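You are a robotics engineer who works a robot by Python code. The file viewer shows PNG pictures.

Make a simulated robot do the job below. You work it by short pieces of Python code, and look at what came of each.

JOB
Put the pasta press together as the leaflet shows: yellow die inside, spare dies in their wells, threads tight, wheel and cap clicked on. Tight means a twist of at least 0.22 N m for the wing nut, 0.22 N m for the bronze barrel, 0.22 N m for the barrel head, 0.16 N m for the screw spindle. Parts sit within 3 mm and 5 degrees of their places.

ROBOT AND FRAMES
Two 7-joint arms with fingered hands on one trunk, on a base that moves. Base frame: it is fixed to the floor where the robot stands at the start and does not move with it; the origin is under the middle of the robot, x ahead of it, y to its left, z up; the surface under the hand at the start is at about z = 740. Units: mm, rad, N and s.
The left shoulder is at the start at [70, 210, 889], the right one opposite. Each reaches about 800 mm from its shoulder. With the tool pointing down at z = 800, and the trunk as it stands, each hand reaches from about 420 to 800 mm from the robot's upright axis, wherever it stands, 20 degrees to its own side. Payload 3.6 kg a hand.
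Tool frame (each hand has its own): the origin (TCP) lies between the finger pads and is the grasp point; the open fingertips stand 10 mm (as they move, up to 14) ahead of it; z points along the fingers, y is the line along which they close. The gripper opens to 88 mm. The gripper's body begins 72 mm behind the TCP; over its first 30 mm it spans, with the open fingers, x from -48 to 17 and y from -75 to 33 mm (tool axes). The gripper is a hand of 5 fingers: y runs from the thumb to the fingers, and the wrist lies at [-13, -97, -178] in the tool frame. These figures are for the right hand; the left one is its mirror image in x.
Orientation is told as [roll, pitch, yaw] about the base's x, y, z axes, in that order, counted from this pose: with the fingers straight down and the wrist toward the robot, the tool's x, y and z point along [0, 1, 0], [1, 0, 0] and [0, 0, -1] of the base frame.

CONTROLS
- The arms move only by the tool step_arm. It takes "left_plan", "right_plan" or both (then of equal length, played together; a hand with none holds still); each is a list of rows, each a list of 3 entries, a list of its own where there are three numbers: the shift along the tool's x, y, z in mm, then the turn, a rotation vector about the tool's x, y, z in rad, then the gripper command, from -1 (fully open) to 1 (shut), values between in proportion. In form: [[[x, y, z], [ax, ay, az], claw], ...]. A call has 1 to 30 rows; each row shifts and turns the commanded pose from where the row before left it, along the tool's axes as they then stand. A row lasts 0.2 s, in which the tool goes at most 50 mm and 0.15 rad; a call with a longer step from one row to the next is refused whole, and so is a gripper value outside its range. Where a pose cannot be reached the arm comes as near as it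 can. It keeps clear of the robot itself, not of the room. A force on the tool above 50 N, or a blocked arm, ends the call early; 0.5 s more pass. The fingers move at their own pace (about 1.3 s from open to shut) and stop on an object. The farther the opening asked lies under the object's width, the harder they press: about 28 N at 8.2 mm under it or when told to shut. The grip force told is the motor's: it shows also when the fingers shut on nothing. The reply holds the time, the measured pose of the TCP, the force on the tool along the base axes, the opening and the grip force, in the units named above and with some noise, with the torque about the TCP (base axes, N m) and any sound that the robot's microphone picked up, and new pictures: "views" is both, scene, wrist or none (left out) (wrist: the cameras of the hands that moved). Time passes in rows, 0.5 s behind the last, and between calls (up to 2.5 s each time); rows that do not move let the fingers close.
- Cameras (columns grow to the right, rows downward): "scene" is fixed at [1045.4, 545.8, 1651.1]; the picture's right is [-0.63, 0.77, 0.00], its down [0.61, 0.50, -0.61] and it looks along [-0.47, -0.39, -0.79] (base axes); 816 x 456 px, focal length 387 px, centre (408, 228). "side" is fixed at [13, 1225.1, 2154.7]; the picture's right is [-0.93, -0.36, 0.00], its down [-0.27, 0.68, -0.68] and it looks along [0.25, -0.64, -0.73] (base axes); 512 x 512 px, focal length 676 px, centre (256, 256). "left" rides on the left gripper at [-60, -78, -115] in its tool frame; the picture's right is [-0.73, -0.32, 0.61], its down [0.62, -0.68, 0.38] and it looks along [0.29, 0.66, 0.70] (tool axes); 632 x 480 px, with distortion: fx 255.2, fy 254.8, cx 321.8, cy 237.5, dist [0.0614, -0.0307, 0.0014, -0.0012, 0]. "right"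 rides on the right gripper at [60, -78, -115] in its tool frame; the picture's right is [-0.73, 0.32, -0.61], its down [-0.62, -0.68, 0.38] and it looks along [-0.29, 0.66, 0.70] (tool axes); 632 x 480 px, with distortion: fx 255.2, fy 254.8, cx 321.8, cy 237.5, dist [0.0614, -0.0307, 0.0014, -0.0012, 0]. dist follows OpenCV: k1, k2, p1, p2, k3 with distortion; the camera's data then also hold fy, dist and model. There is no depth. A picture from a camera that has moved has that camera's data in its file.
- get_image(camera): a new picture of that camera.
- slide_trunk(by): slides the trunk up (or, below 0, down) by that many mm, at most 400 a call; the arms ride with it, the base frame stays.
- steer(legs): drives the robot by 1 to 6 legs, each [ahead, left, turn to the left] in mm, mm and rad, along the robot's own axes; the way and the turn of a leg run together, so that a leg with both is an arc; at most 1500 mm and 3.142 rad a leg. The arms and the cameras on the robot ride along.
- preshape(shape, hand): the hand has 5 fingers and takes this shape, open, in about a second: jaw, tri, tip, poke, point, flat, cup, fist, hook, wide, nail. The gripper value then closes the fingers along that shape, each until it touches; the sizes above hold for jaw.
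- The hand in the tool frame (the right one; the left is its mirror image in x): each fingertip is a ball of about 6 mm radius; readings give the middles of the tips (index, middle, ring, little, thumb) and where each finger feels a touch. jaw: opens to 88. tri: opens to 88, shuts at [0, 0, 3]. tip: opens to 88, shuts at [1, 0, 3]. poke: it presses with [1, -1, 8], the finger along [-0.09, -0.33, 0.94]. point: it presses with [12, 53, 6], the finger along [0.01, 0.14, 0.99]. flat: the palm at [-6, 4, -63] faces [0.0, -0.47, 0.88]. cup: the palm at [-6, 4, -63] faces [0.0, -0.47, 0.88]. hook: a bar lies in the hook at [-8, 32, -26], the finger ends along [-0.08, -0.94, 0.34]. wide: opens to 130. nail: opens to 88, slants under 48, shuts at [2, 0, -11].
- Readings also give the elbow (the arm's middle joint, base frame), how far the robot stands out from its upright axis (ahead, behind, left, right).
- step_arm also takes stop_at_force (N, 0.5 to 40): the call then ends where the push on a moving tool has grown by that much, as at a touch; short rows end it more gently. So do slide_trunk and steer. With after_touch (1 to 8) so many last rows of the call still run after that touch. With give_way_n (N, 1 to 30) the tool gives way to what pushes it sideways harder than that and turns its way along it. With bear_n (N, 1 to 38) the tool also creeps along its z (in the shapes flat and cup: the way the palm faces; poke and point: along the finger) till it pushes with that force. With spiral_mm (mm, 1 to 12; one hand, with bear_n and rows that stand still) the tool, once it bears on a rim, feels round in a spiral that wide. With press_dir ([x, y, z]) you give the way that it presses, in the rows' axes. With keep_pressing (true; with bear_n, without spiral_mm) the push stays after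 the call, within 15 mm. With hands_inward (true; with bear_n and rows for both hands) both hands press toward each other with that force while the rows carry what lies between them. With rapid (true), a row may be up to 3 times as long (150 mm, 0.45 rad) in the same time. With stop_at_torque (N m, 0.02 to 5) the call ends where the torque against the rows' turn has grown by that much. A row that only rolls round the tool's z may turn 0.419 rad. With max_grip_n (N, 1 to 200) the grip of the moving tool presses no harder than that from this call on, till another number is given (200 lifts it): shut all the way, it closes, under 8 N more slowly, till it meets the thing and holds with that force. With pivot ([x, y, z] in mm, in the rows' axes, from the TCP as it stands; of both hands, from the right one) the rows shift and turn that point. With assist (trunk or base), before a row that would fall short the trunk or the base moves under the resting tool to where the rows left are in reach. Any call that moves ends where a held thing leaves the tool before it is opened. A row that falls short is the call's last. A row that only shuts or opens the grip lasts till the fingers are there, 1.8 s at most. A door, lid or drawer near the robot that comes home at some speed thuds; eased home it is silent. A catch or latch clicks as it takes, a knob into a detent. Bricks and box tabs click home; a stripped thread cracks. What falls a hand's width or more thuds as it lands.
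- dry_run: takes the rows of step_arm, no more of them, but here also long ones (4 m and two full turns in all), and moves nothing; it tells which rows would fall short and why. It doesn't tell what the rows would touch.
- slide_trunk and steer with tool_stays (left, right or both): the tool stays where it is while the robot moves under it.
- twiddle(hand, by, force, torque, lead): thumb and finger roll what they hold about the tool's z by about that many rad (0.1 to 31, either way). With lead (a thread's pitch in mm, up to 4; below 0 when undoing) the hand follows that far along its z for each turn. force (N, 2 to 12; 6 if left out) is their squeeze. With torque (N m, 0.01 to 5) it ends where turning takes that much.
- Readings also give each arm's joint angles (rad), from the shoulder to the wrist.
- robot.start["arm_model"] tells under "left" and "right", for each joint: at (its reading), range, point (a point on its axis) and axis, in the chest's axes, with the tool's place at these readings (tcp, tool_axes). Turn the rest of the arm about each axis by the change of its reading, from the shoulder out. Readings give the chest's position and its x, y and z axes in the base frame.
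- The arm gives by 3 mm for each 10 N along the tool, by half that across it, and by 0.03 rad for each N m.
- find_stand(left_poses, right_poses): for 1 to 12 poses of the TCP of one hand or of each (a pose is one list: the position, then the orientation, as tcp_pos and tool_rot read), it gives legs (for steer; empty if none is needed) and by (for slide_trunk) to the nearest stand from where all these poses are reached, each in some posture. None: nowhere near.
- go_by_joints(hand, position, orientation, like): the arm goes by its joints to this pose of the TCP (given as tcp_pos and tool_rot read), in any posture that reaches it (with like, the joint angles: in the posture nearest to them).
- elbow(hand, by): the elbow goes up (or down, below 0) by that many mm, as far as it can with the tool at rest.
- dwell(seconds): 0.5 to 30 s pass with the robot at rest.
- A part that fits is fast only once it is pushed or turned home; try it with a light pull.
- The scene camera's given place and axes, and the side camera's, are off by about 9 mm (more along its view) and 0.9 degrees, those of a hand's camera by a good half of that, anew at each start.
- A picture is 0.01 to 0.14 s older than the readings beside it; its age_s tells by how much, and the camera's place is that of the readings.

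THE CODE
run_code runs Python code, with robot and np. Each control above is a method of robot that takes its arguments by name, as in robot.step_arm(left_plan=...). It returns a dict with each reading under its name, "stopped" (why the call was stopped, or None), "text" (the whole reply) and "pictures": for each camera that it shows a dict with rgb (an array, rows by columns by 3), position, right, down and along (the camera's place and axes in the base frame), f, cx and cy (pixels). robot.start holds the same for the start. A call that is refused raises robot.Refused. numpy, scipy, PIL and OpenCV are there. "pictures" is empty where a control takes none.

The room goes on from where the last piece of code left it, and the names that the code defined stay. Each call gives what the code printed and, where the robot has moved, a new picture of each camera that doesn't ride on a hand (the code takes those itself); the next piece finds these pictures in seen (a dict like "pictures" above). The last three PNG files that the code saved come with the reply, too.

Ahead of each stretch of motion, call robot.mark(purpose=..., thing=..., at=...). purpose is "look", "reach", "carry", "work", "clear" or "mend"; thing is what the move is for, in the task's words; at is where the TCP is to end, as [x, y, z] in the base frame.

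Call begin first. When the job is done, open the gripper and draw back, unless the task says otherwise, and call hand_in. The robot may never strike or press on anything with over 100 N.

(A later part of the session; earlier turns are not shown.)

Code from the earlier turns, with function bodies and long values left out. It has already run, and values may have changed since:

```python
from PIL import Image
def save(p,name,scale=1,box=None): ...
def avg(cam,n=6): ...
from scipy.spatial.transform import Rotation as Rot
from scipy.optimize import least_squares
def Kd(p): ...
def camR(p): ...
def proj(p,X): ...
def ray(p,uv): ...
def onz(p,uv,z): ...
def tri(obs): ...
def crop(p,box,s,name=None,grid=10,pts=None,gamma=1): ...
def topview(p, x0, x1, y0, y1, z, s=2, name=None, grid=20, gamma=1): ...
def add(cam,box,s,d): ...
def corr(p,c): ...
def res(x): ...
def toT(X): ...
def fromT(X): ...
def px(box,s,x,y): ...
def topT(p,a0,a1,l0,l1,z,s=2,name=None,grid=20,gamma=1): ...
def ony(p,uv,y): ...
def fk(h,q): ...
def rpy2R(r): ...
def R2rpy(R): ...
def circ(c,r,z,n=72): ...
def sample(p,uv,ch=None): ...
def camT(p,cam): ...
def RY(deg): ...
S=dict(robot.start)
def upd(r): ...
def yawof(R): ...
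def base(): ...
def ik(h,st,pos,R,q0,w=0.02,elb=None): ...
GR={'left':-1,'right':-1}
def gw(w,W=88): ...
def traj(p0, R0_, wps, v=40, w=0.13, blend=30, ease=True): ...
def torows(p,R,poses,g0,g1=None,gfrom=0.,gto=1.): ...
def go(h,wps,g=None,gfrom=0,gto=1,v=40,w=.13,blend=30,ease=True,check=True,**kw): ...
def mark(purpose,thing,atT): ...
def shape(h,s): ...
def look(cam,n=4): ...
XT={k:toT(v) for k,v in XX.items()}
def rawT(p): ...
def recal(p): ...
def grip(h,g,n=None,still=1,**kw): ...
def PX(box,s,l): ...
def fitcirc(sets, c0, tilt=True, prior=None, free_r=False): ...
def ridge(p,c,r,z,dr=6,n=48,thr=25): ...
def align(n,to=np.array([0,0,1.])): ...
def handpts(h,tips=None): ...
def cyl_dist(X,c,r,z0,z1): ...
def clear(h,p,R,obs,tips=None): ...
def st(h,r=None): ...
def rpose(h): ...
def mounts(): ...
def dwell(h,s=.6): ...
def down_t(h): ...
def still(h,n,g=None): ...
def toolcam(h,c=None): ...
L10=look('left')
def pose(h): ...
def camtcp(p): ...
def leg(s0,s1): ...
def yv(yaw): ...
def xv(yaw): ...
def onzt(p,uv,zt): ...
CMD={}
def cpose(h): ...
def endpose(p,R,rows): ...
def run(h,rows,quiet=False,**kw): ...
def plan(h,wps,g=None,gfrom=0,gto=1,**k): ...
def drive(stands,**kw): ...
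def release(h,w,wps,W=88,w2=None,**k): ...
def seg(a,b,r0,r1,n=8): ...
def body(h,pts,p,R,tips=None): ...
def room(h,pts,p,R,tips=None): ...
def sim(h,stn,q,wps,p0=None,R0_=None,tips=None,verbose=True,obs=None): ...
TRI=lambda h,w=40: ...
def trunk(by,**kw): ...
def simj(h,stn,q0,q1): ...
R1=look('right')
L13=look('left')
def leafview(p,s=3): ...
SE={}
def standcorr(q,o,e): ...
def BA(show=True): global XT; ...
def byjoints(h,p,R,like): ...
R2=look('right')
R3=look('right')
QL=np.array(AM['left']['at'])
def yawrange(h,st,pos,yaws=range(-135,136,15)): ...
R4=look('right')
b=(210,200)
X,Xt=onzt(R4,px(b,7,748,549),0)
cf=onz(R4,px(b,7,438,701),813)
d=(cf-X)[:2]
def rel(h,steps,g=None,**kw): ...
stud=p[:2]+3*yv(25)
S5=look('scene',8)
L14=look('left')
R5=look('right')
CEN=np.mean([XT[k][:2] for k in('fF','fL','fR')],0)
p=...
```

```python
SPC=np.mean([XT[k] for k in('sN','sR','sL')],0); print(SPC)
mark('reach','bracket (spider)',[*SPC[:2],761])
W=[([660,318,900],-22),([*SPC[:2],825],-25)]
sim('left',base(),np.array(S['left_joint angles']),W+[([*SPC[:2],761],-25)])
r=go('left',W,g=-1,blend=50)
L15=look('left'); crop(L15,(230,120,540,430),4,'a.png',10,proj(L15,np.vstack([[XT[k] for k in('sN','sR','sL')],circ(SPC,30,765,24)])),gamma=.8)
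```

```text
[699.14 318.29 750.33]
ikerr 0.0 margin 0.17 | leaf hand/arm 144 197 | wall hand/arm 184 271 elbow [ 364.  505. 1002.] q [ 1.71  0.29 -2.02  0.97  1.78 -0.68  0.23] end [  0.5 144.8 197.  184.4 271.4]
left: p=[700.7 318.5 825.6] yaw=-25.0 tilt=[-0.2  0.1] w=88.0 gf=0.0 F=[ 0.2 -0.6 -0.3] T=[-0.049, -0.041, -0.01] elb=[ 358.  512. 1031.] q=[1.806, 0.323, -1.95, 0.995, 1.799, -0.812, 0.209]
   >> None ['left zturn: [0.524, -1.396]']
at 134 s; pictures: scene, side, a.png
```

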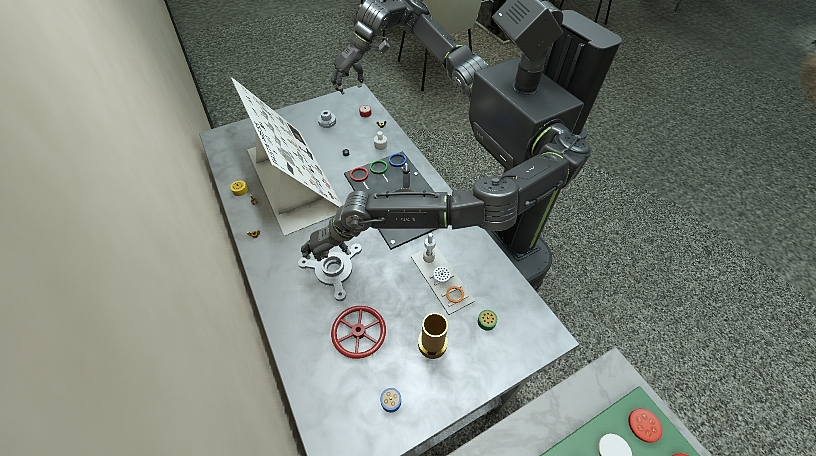

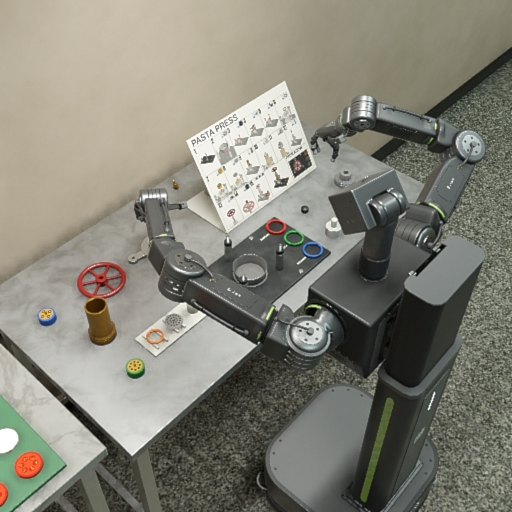

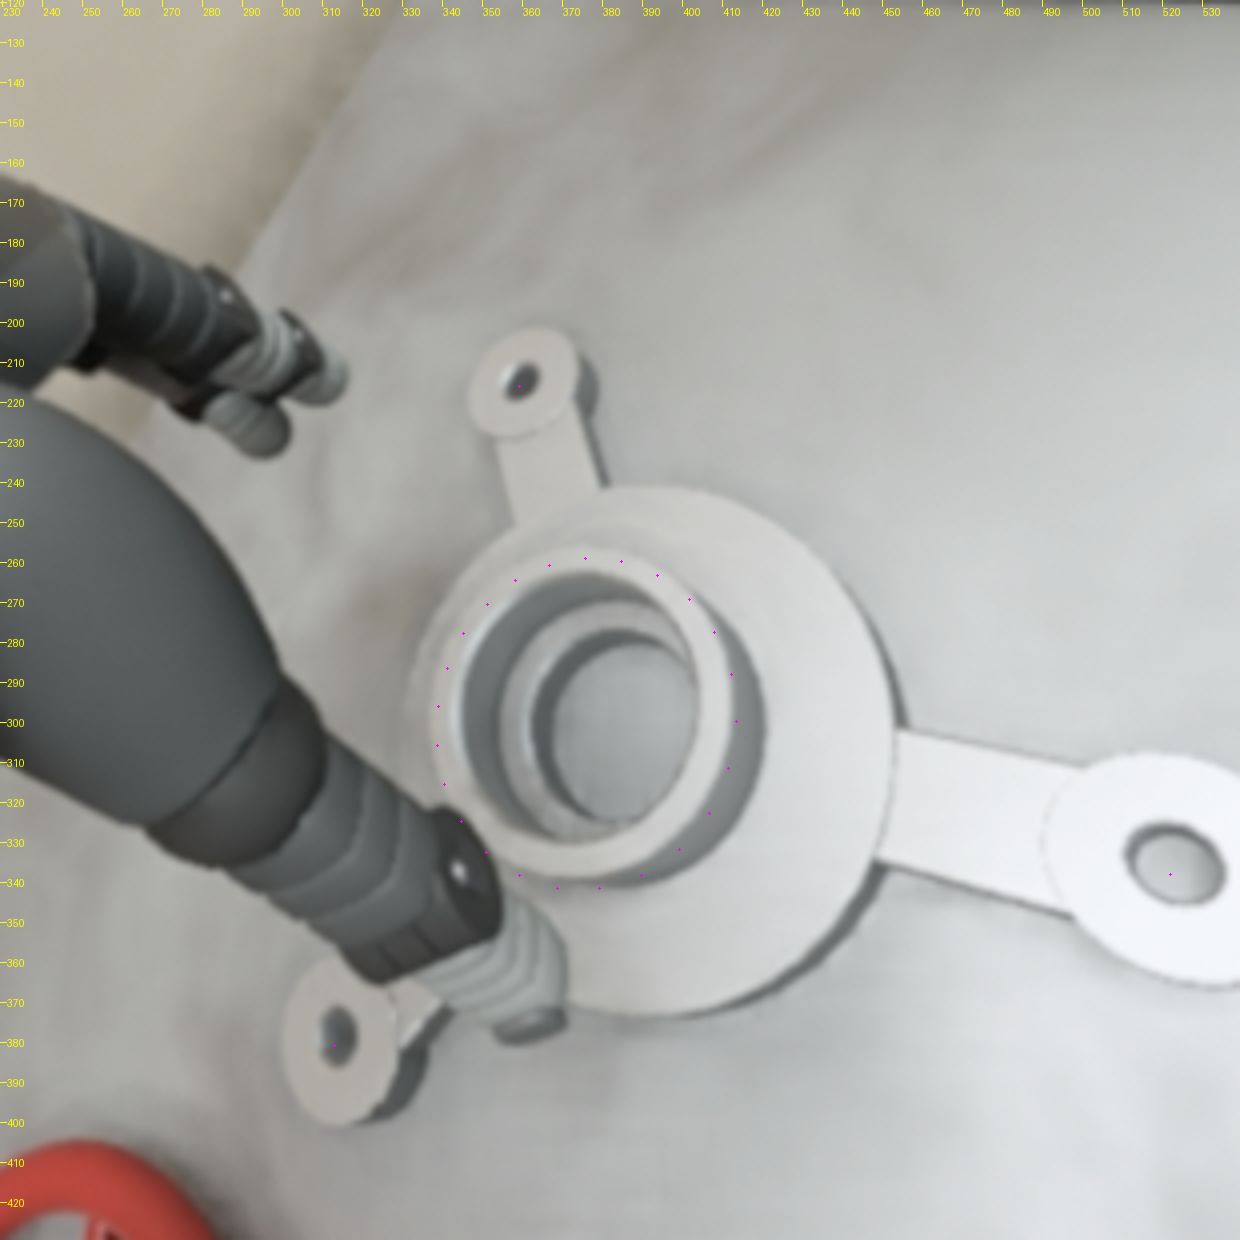

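```python
b=(230,120)
H={k:onz(L15,px(b,4,*uv),750.3) for k,uv in dict(sR=(520,380),sN=(1174,863),sL=(337,1036)).items()}
c=np.mean(list(H.values()),0); print(H,c,[np.linalg.norm(v-c) for v in H.values()],[np.degrees(np.arctan2(*(v-c)[1::-1])) for v in H.values()])
def rz(p,uv,c,z0):
    def f(x): X=onz(p,uv,x[1]); return np.linalg.norm(X[:,:2]-c[:2],axis=1)-x[0]
    s=least_squares(f,[25,z0]); return s.x.round(1),np.abs(s.fun).max().round(2)
print('collar top outer',rz(L15,PX(b,4,[(432,700),(450,630),(510,566),(590,546),(670,575),(715,630),(731,710),(712,795),(660,855),(580,877),(510,860)]),c,765))
print('collar top inner',rz(L15,PX(b,4,[(455,705),(470,645),(520,592),(585,571),(650,590),(688,645),(699,710),(680,780),(635,828),(575,842),(510,825),(468,770)]),c,765))
print('collar foot',rz(L15,PX(b,4,[(745,640),(766,720),(748,805),(700,862),(630,887)]),c,750))
print('disc',rz(L15,PX(b,4,[(410,700),(440,605),(560,503),(660,486),(780,528),(860,615),(894,740),(850,905),(770,983),(650,1014)]),c,750))
print('ledge outer',rz(L15,PX(b,4,[(500,720),(515,660),(560,615),(620,599),(520,795)]),c,750))
print('ledge inner',rz(L15,PX(b,4,[(530,720),(545,670),(580,638),(620,628),(660,638),(550,790)]),c,748))
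print('bore bottom',rz(L15,PX(b,4,[(552,725),(570,678),(605,648),(640,642),(560,780),(590,815)]),c,739))
print('hole',np.linalg.norm(onz(L15,PX(b,4,[(1123,855),(1165,821),(1226,872),(1185,906)]),750.3)-H['sN'],axis=1))
```

```text
{'sR': array([765.46, 261.85, 750.3 ]), 'sN': array([619.55, 287.53, 750.3 ]), 'sL': array([714.39, 400.73, 750.3 ])} [699.8 316.7 750.3] [np.float64(85.55646433299484), np.float64(85.38569604235785), np.float64(85.28677164417343)] [np.float64(-39.878828151702976), np.float64(-160.02154154874498), np.float64(80.1492390654009)]
collar top outer (array([ 30.1, 768. ]), np.float64(0.73))
collar top inner (array([ 24.7, 767.4]), np.float64(0.61))
collar foot (array([ 30.3, 751.5]), np.float64(0.27))
disc (array([ 49.9, 749.4]), np.float64(0.91))
ledge outer (array([ 23.5, 752.5]), np.float64(0.5))
ledge inner (array([ 19., 748.]), np.float64(0.31))
bore bottom (array([ 18.8, 738.7]), np.float64(0.23))
hole [5.58 5.47 5.43 5.42]
at 134 s; pictures: none, as the robot has not moved
```

```python
SPC=c.copy(); t=SPC[:2]-.7*yv(-25)
r=go('left',[([*t,790],-25),([*t,761.8],-25)],g=gw(78),v=18,blend=8)
r=grip('left',gw(48),20,still=2)
pg,Rg=pose('left')
if S['left_grasp_force']>10 and S['left_gripper_width']>50:
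    mark('carry','bracket (spider)',[*CEN,848])
    t2=CEN-.7*yv(15)
    W=[([*t,890],-25),([560,280,900],-5),([*t2,900],14.9),([*t2,880],14.9)]
    r=go('left',W,v=32,w=.1,blend=40)
L16=look('left'); crop(L16,(200,120,560,460),4,'a.png',10,proj(L16,np.array([XT[k] for k in('tF','tL','tR')])),gamma=.8)
```

```text
left: p=[699.5 316.4 762.9] yaw=-24.9 tilt=[ 0.2 -0.1] w=77.0 gf=0.0 F=[0.7 0.1 0. ] T=[0.005, -0.041, 0.01] elb=[ 362.  509. 1004.] q=[1.714, 0.318, -2.004, 1.011, 1.74, -0.684, 0.258]
   >> None ['left zturn: [0.524, -1.396]']
left: p=[699.4 316.4 763. ] yaw=-24.9 tilt=[ 0.2 -0.1] w=50.2 gf=9.7 F=[1.7 0.1 0.5] T=[-0.021, -0.03, -0.02] elb=[ 364.  511. 1005.] q=[1.716, 0.319, -2.004, 1.014, 1.738, -0.684, 0.26]
   >> None ['left_mean force: [0.01, 0.0, -0.07]', 'left_touch: [[-7.5, 30.1, 2.0], [7.4, 29.3, 4.0], -, -, [0.2, -29.5, 3.0]]', 'left zturn: [0.524, -1.396]']
   tips [[-8.0, 33.1, 3.4], [7.4, 31.8, 2.7], [20.5, -6.2, -52.0], [29.9, -6.7, -57.9], [0.4, -31.5, 3.8]]
at 138 s; pictures: scene, side, a.png
```

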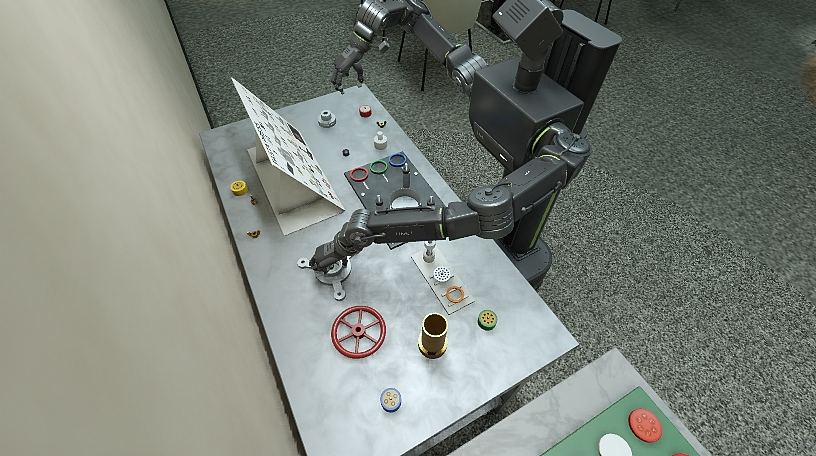

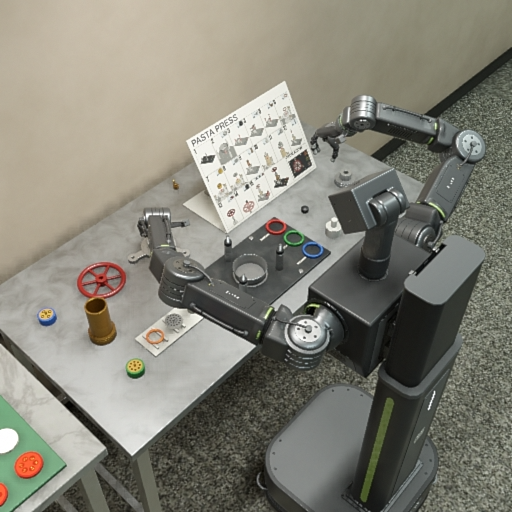

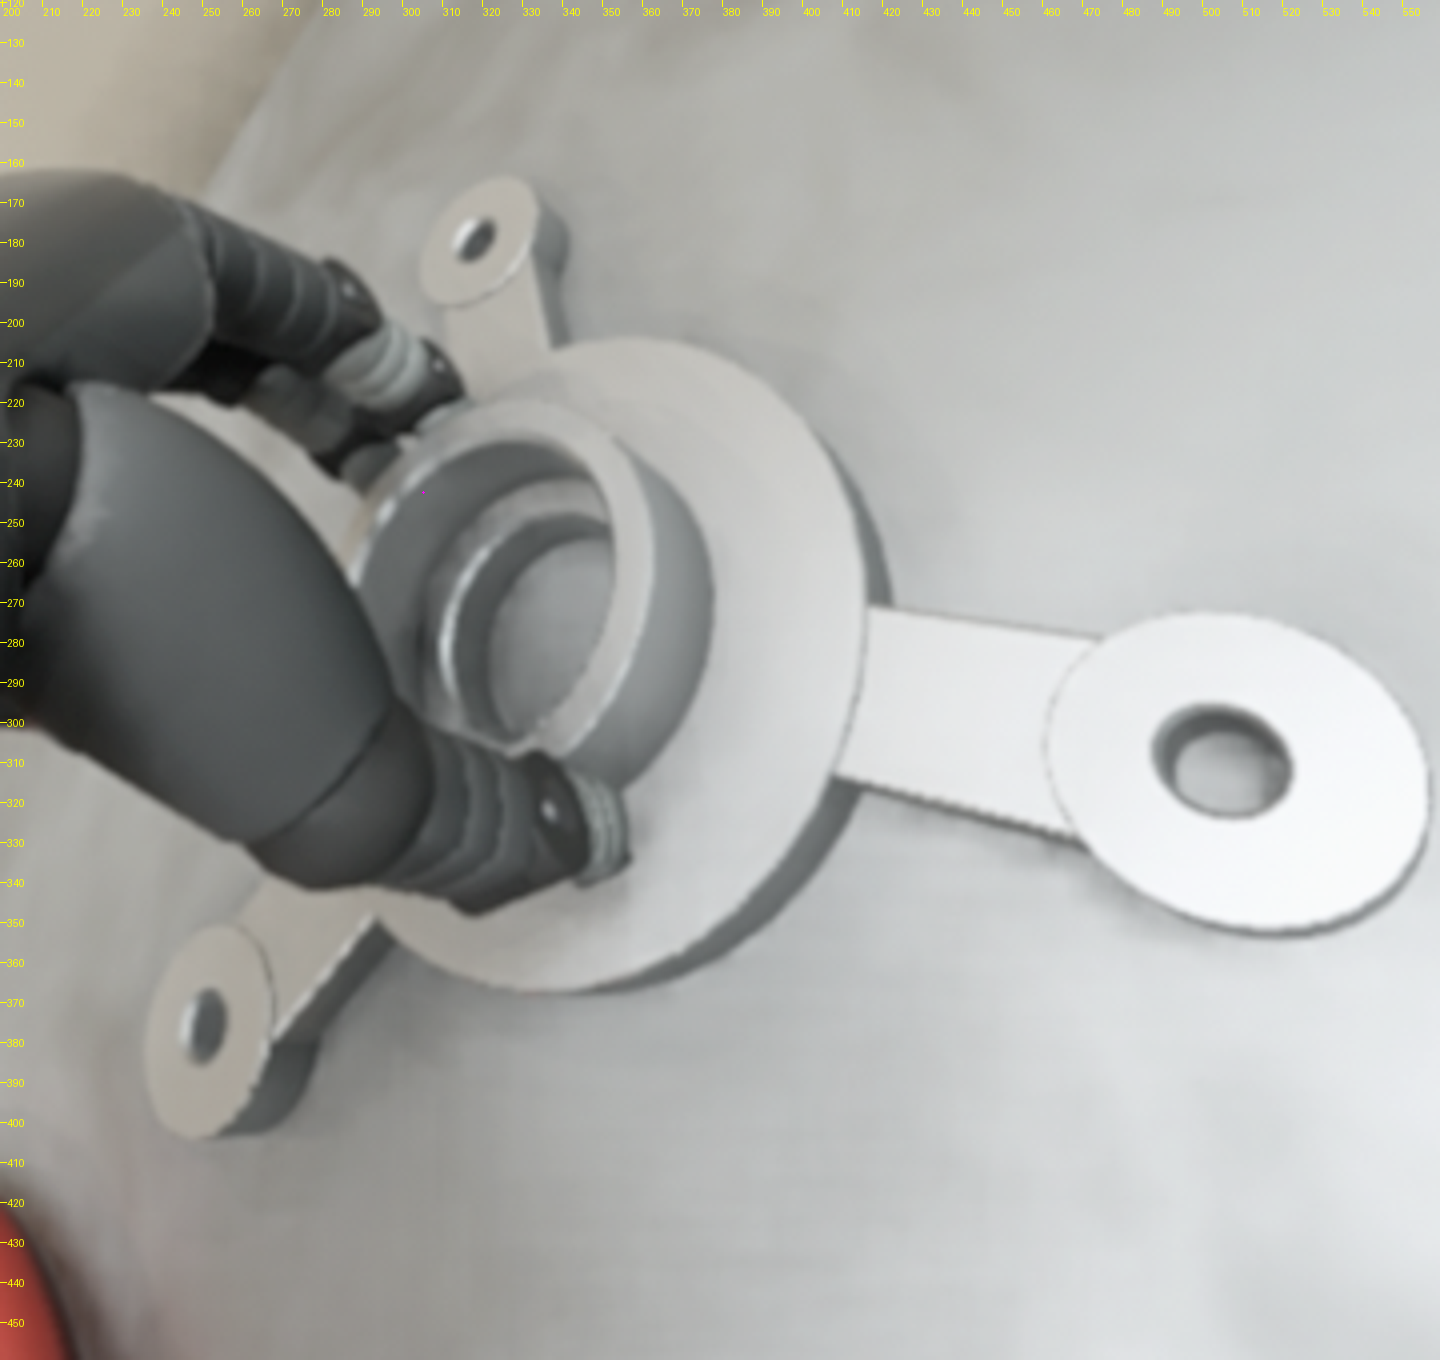

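```python
b=(200,120); pc,Rc=camtcp(L16)
H0={k:(onz(L16,px(b,4,*uv),750.3)-pc)@Rc for k,uv in dict(F=(474,240),R=(1222,761),L=(203,1026)).items()}; print(H0,np.mean(list(H0.values()),0))
mark('carry','bracket (spider)',[*CEN,848])
t2=CEN-.7*yv(15)
W=[([*t,890],-25),([560,280,900],-5),([*t2,900],14.9),([*t2,880],14.9)]
GR['left']=gw(40)
r=run('left',still('left',1)+plan('left',W,v=32,w=.1,blend=40),max_grip_n=15)
L17=look('left'); crop(L17,(200,120,560,460),4,'a.png',10,proj(L17,np.array([XT[k] for k in('tF','tL','tR')])),gamma=.8)
```

```text
{'F': array([-22.54,  85.45,  13.07]), 'R': array([-61.88, -57.28,  12.53]), 'L': array([ 81.17, -19.34,  12.76])} [-1.08  2.95 12.78]
left: p=[424.  222.3 879.8] yaw=14.7 tilt=[-0.2  0.2] w=51.3 gf=15.2 F=[-0.2 -0.2 -3.7] T=[0.009, 0.004, 0.01] elb=[ 269.  460. 1199.] q=[2.463, 0.161, -2.072, 2.089, 1.625, -1.187, 2.03]
   >> None ['left_touch: [[-6.9, 29.0, 3.0], [7.7, 28.3, 2.7], -, -, [-2.0, -29.1, 3.3]]', 'left zturn: [2.793, -1.047]']
at 142 s; pictures: scene, side, a.png
```

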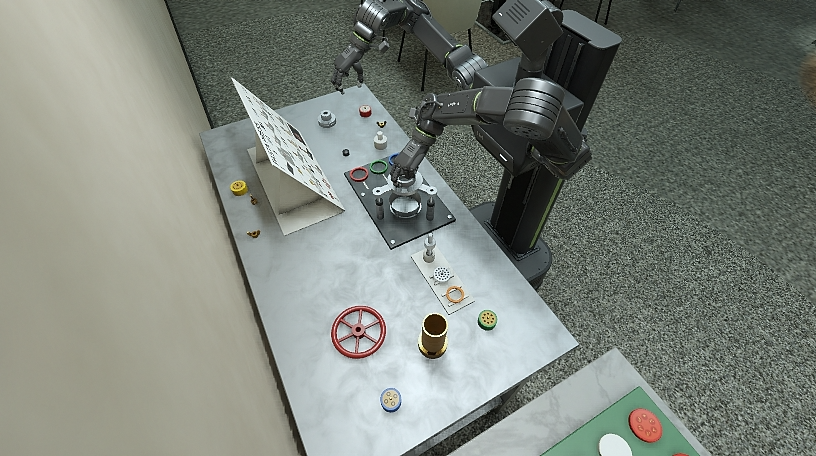

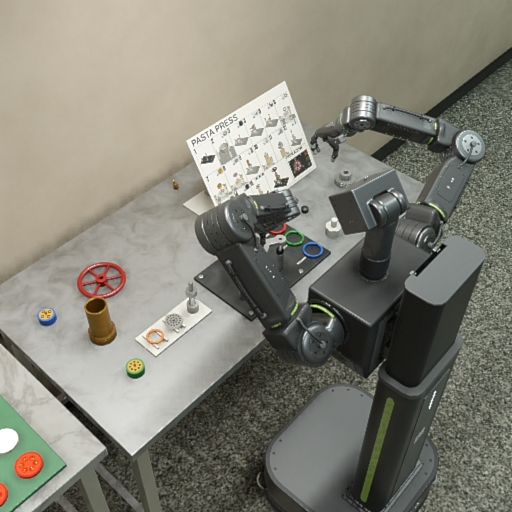

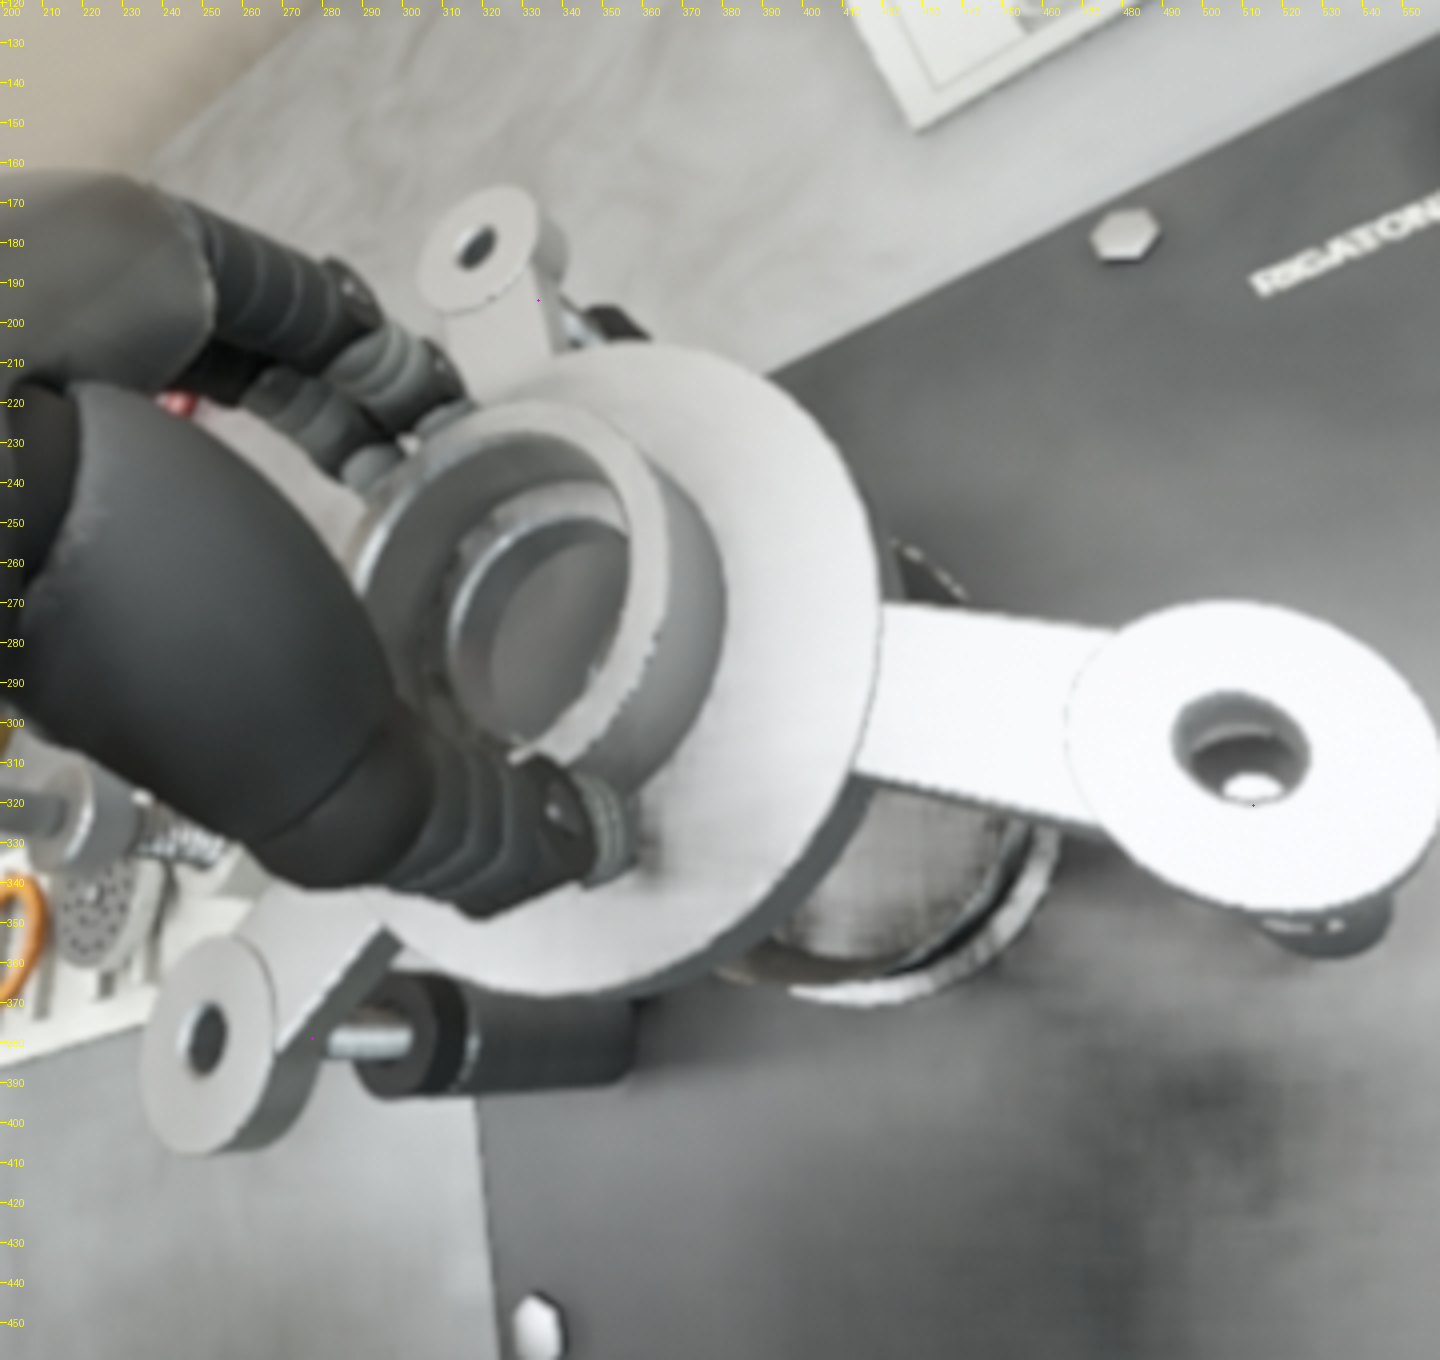

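```python
def refit(p,obs,sp=2.,sa=.004):
    # small pose correction of one picture from known landmarks: obs = [(X,uv)]
    Xs=np.array([o[0] for o in obs]);UV=np.array([o[1] for o in obs])
    f=lambda c: np.r_[(proj(corr(p,c),Xs)-UV).ravel()/.6,c[:3]/sp,c[3:]/sa]
    s=least_squares(f,np.zeros(6),x_scale=[1,1,1,.002,.002,.002]); q=corr(p,s.x)
    print('refit d',(q['position']-p['position']).round(1),np.degrees(s.x[3:]).round(2),'res',np.abs(proj(q,Xs)-UV).max().round(1)); return q
STUD={'F':XT['fF'][:2],'L':XT['fL'][:2],'R':(XT['fR'][:2]+XT['tR'][:2])/2}
q=refit(L17,[(XT['bFR'],px(b,4,1125,232)),(XT['LL'],px(b,4,916,133)),(XT['bNL'],px(b,4,538,1329)),(np.r_[STUD['R'],844.5],px(b,4,1253,797)),(np.r_[STUD['L'],825],px(b,4,397,1040))])
huv=PX(b,4,[(476,247),(202,1042),(1241,748)]); ang=np.radians([0,120,240]); Hm=np.c_[85.2*np.cos(ang),85.2*np.sin(ang),np.zeros(3)]
ctop=PX(b,4,[(450,422),(530,398),(600,420),(650,490),(668,570),(655,660),(615,740),(360,530),(400,460)])
def fs(x):
    Rr=Rot.from_rotvec(x[3:]).as_matrix(); n=Rr[:,2]; c=x[:3]+n*17.4; v=ray(q,ctop); X=q['position']+v*(((c-q['position'])@n)/(v@n))[:,None]
    return np.r_[(proj(q,Hm@Rr.T+x[:3])-huv).ravel(),.5*(np.linalg.norm(X-c,axis=1)-30)]
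s=least_squares(fs,[425,221,867,0,0,0],x_scale=[1,1,1,.01,.01,.01]); print(s.x[:3],np.degrees(s.x[3:]),np.abs(s.fun).max())
sc=np.mean(list(STUD.values()),0); print(sc,[np.degrees(np.arctan2(*(v-sc)[::-1])) for v in STUD.values()])
```

```text
refit d [-1.2 -0.5  0.9] [ 0.12 -0.22  0.18] res 1.8
[425.91 220.22 868.35] [2.26 0.57 1.1 ] 0.8125262703177487
[425.79 220.97] [np.float64(0.1786649783787408), np.float64(120.06364572689938), np.float64(-119.77465359252632)]
at 142 s; pictures: none, as the robot has not moved
```

```python
p,R=cpose('left'); pc,Rc=camtcp(L17)
dR=(Rot.from_euler('z',.15,degrees=True)*Rot.from_rotvec(s.x[3:]*[.85,.85,1]).inv()).as_matrix()
off=s.x[:3]-(pc+(q['position']-L17['position']))
dp=np.r_[sc-s.x[:2],0]+off-dR@off; print(dp)
Rn=dR@R
poses=[(p+dp*.5+[0,0,-2],Rot.from_rotvec(.5*Rot.from_matrix(dR).as_rotvec()).as_matrix()@R)]+[(p+dp+[0,0,-z],Rn) for z in (5,8,10,12,14,16,19,23,27,30,32,34,36)]
r=run('left',torows(p,R,poses,GR['left']),stop_at_force=5)
L18=look('left'); crop(L18,(200,120,560,460),3,'a.png',10,gamma=.8)
```

```text
[-0.2   1.22 -0.07]
left: p=[424.9 222.6 850.7] yaw=13.9 tilt=[ 0.6 -1.9] w=46.5 gf=14.7 F=[-1.6  0.3  0.2] T=[-0.035, 0.008, -0.05] elb=[ 281.  456. 1193.] q=[2.419, 0.15, -2.124, 2.14, 1.506, -1.122, 2.142]
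   >> stopped in row 14 (left hand): the force on the tool changed by as much as was asked; the commanded pose now lies on the row's line, as far along as the tool got ['left_touch: [[-6.7, 29.3, 2.8], [6.1, 28.0, 2.4], -, -, [0.2, -29.5, 3.5]]', 'left zturn: [1.222, -1.222]', "stopped in row 14 (left hand): the force on the tool changed by as much as was asked; the commanded pose now lies on the row's line, as far along as the tool got"]
at 145 s; pictures: scene, side, a.png
```

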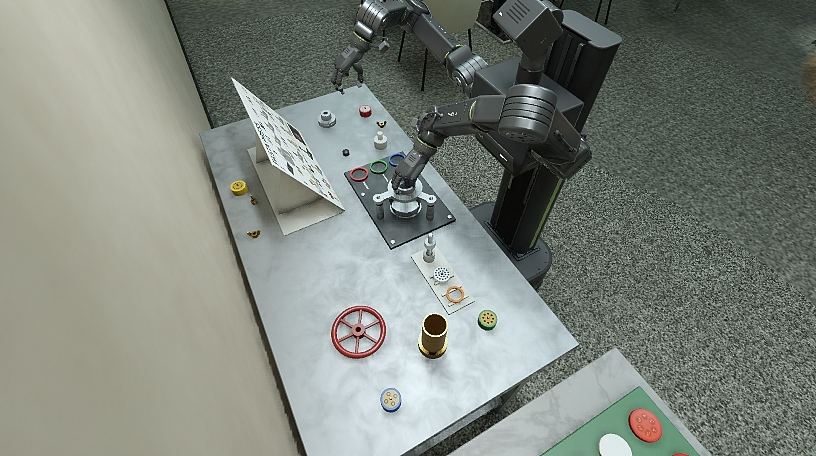

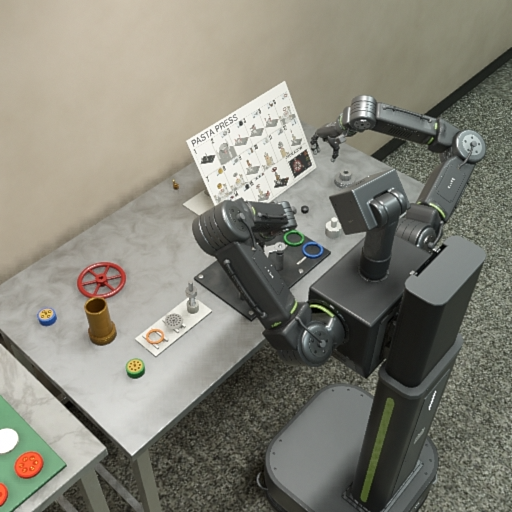

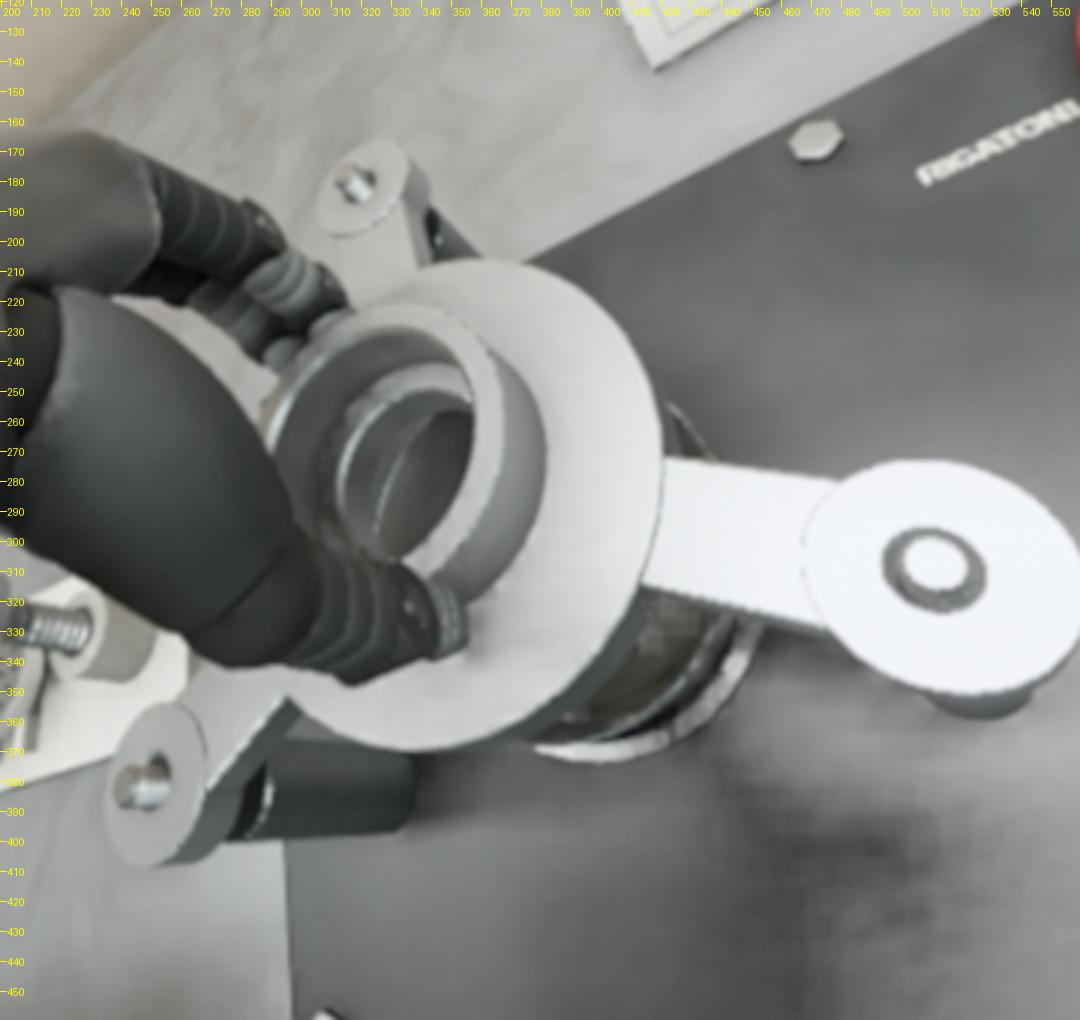

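```python
mark('clear','bracket (spider)',[470,420,1000])
r=release('left',76,[(60,None),([470,420,1000],-10)],blend=40,w2=50)
L19=look('left'); S6=look('scene',8); D6=look('side',8)
crop(L19,(420,130,632,400),4,'a.png',10,gamma=.8)
def tile(ims,name):
    h=max(i.height for i in ims); W=Image.new('RGB',(sum(i.width for i in ims),h)); x=0
    for i in ims: W.paste(i,(x,0)); x+=i.width
    W.save(name)
tile([crop(R1,(30,225,70,270),10,None,5),crop(L13,(445,235,485,280),10,None,5),crop(S6,(370,112,395,137),16,None,5)],'b.png')
tile([crop(R3,(310,140,350,185),10,None,5,gamma=.7),crop(R3,(350,115,390,160),10,None,5,gamma=.7),crop(S6,(240,185,265,245),8,None,5,gamma=.7)],'c.png')
```

```text
left: p=[470.2 422.4 998.9] yaw=-10.0 tilt=[ 0.1 -0.3] w=48.6 gf=0.0 F=[ 0.3  0.  -0.2] T=[0.02, -0.024, 0.01] elb=[ 179.  666. 1136.] q=[2.585, 0.941, -2.098, 2.009, 1.752, -1.182, 0.819]
   >> None ['left zturn: [1.396, -1.222]']
at 149 s; pictures: scene, side, a.png, b.png, c.png
```

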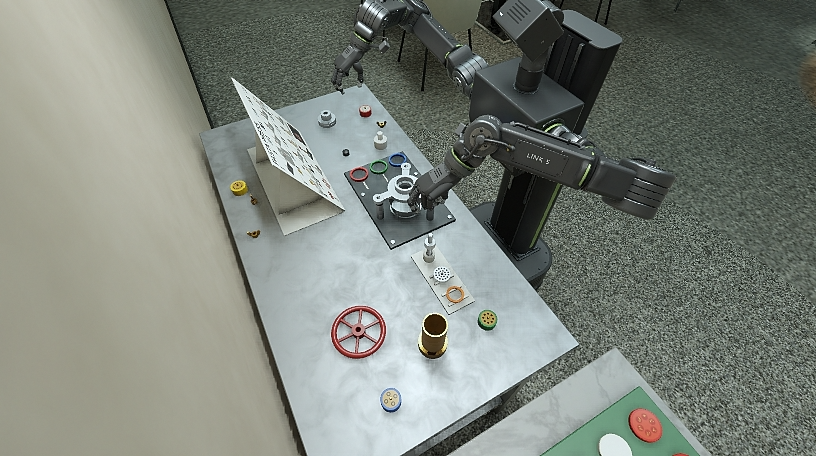

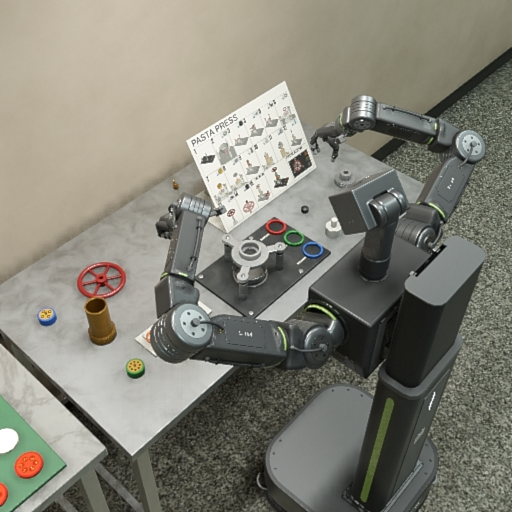

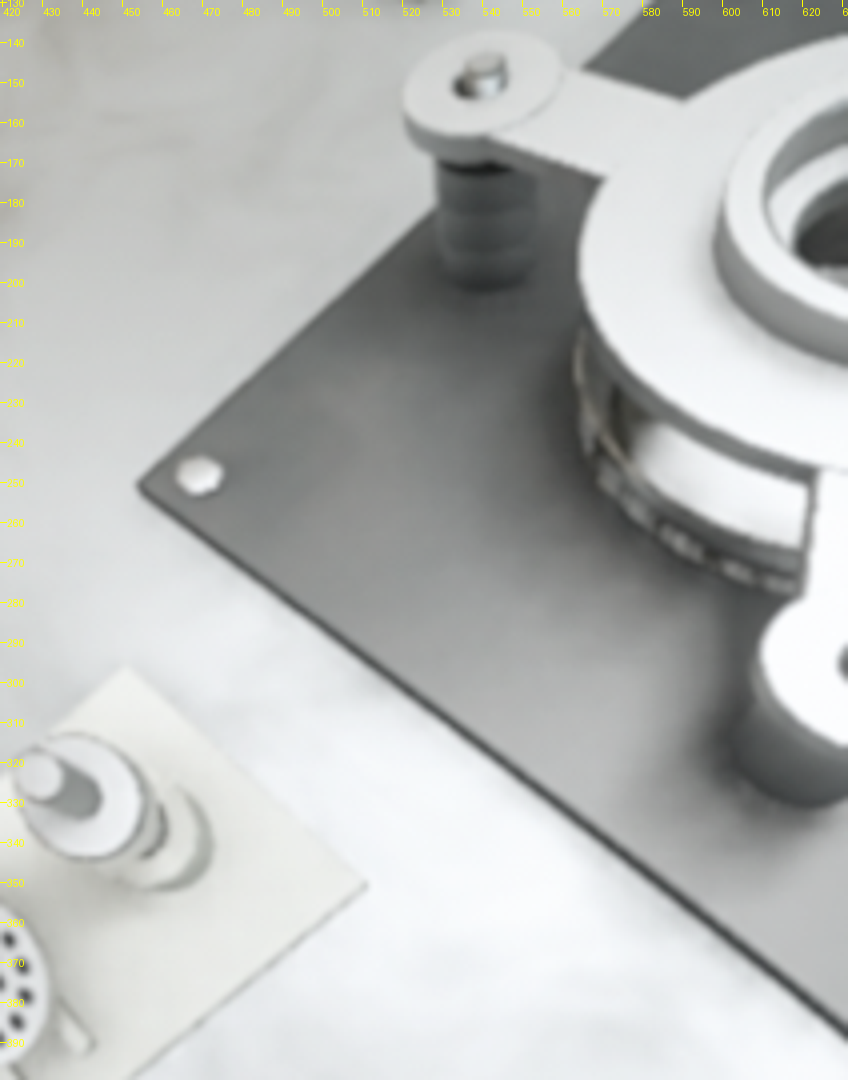

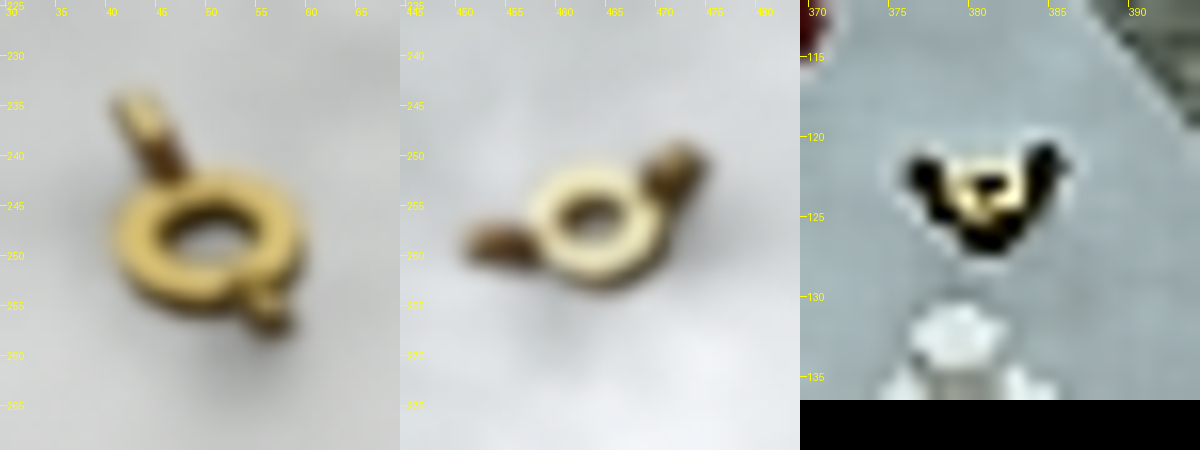

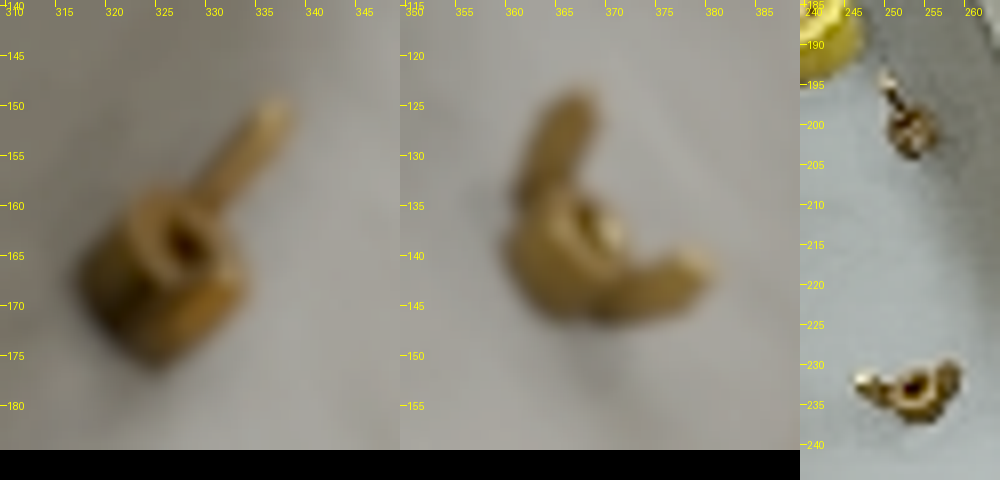

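```python
def wc(p): return standcorr(p,p['stand'][1],SE[p['stand'][0]]) if 'stand' in p else p
for p in (R1,R2,R3,L13,S6): recal(p)
A1=tri([(wc(R1),px((30,225),10,135,103)),(wc(L13),px((445,235),10,78,245)),(S6,px((370,112),16,245,155))])
A2=tri([(wc(R1),px((30,225),10,272,318)),(wc(L13),px((445,235),10,285,158)),(S6,px((370,112),16,125,168))])
print(A1,A2); d=A1[0]-A2[0]; print('wn1 wings',np.degrees(np.arctan2(d[1],d[0])),np.linalg.norm(d))
A1=tri([(wc(R3),px((350,115),10,183,100)),(S6,px((240,185),8,150,368))]);A2=tri([(wc(R3),px((350,115),10,303,265)),(S6,px((240,185),8,63,381))])
print(A1,A2); d=A1[0]-A2[0]; print('wn2 wings',np.degrees(np.arctan2(d[1],d[0])),np.linalg.norm(d),tri([(wc(R3),px((350,115),10,192,228)),(S6,px((240,185),8,113,388))]))
h3=tri([(wc(R3),px((310,140),10,183,238)),(wc(R2),px((190,160),6,484,333)),(S6,px((240,185),8,113,125))]); print(h3)
f3=onz(wc(R3),px((310,140),10,272,115),761); n3=onz(S6,px((240,185),8,88,80),761); print(f3,n3,np.degrees(np.arctan2(*(f3-n3)[1::-1])))
def sweep(h,stn,pos,y0=0,q0=None):
    q,e,pts,m=ik(h,stn,pos,RY(y0),QL if q0 is None else q0); out=[]
    if e>.5: return None
    for sg in(-1,1):
        qq=q.copy(); y=y0
        while abs(y-y0)<200:
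            q2,e,pts,m=ik(h,stn,pos,RY(y+sg*10),qq,w=.05)
            if e>.5 or np.abs(q2-qq).max()>.7: break
            qq=q2; y+=sg*10
        out.append(y)
    return out
for stn in [(-1,223,1.4,972),(-40,223,1.4,972),(-40,223,1.4,1050),(-1,223,1.4,1100)]:
    print(stn,{k:sweep('right',stn,[*v,848],20) for k,v in STUD.items()},{k:sweep('left',stn,[*v,848],-20) for k,v in STUD.items()},'wn1',sweep('right',stn,[318,-169,750],-30))
```

```text
(array([ 303.09, -162.57,  760.12]), [array([0.2, 1.1]), array([ 0.2, -0.6]), array([ 0.5, -0.1])]) (array([ 331.34, -174.24,  757.87]), [array([-0.2, -0.6]), array([-0.2,  0.3]), array([-0.3,  0.1])])
wn1 wings 157.56513283690362 30.64730967037385
(array([844.35, 108.92, 758.94]), [array([-0.3, -0.2]), array([-0.2,  0. ])]) (array([873.13, 100.61, 759.7 ]), [array([-0.2, -0.2]), array([-0.2,  0. ])])
wn2 wings 163.8897610055188 29.966768168758392 (array([858.81, 103.49, 749.73]), [array([-0.1, -0.1]), array([-0.1,  0. ])])
(array([826.63, -22.36, 749.01]), [array([-0.2,  0.6]), array([-0.4, -0.8]), array([-0.3,  0. ])])
[824.92  -8.69 761.  ] [827.58 -37.14 761.  ] 95.35284341434196
(-1, 223, 1.4, 972) {'F': [-70, 130], 'L': [-70, 170], 'R': [-120, 170]} {'F': [-130, 70], 'L': [-170, 110], 'R': [-160, 60]} wn1 None
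(-40, 223, 1.4, 972) {'F': [-70, 120], 'L': [-60, 150], 'R': [-100, 160]} {'F': [-120, 70], 'L': [-150, 100], 'R': [-150, 60]} wn1 [-40, 90]
(-40, 223, 1.4, 1050) {'F': [-70, 130], 'L': [-70, 170], 'R': [-110, 190]} {'F': [-130, 70], 'L': [-180, 110], 'R': [-160, 60]} wn1 [-50, 130]
(-1, 223, 1.4, 1100) {'F': [-80, 150], 'L': [-70, 200], 'R': [-90, 220]} {'F': [-140, 80], 'L': [-220, 100], 'R': [-190, 50]} wn1 [-50, 20]
at 149 s; pictures: none, as the robot has not moved
```

```python
c=XT['wn1'][:2]
mark('reach','wing nut',[*c,750])
trunk(75); r=drive([(-42,223,1.4)])
W=[([340,-170,900],50),([*c,795],67)]
sim('right',base(),np.array(S['right_joint angles']),W+[([*c,750],67)])
r=go('right',W,g=gw(40),blend=50)
R6=look('right'); crop(R6,(230,240,340,350),9,'a.png',10,proj(R6,circ(c,9,750.3,24)),gamma=.7)
```

```text
base [  -1.   223.5    1.4 1047.2] None
base [ -38.8  219.6    1.1 1047.6] None []
ikerr 0.0 margin 0.00 | leaf hand/arm 234 312 | wall hand/arm 496 590 elbow [   3. -286.  972.] q [ 2.37  1.89 -2.57  1.91  1.87 -1.13 -1.16] end [  0.  234.4 311.7 558.2 596.7]
right: p=[ 318.3 -169.4  794.7] yaw=67.0 tilt=[ 0.1 -0.1] w=41.9 gf=0.1 F=[0.2 0.2 0.1] T=[-0.022, 0.002, 0.0] elb=[   4. -296. 1013.] q=[1.984, 1.81, -2.142, 1.958, 1.998, -1.117, -1.136]
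   >> None ['right zturn: [1.92, -0.698]']
at 154 s; pictures: scene, side, a.png
```

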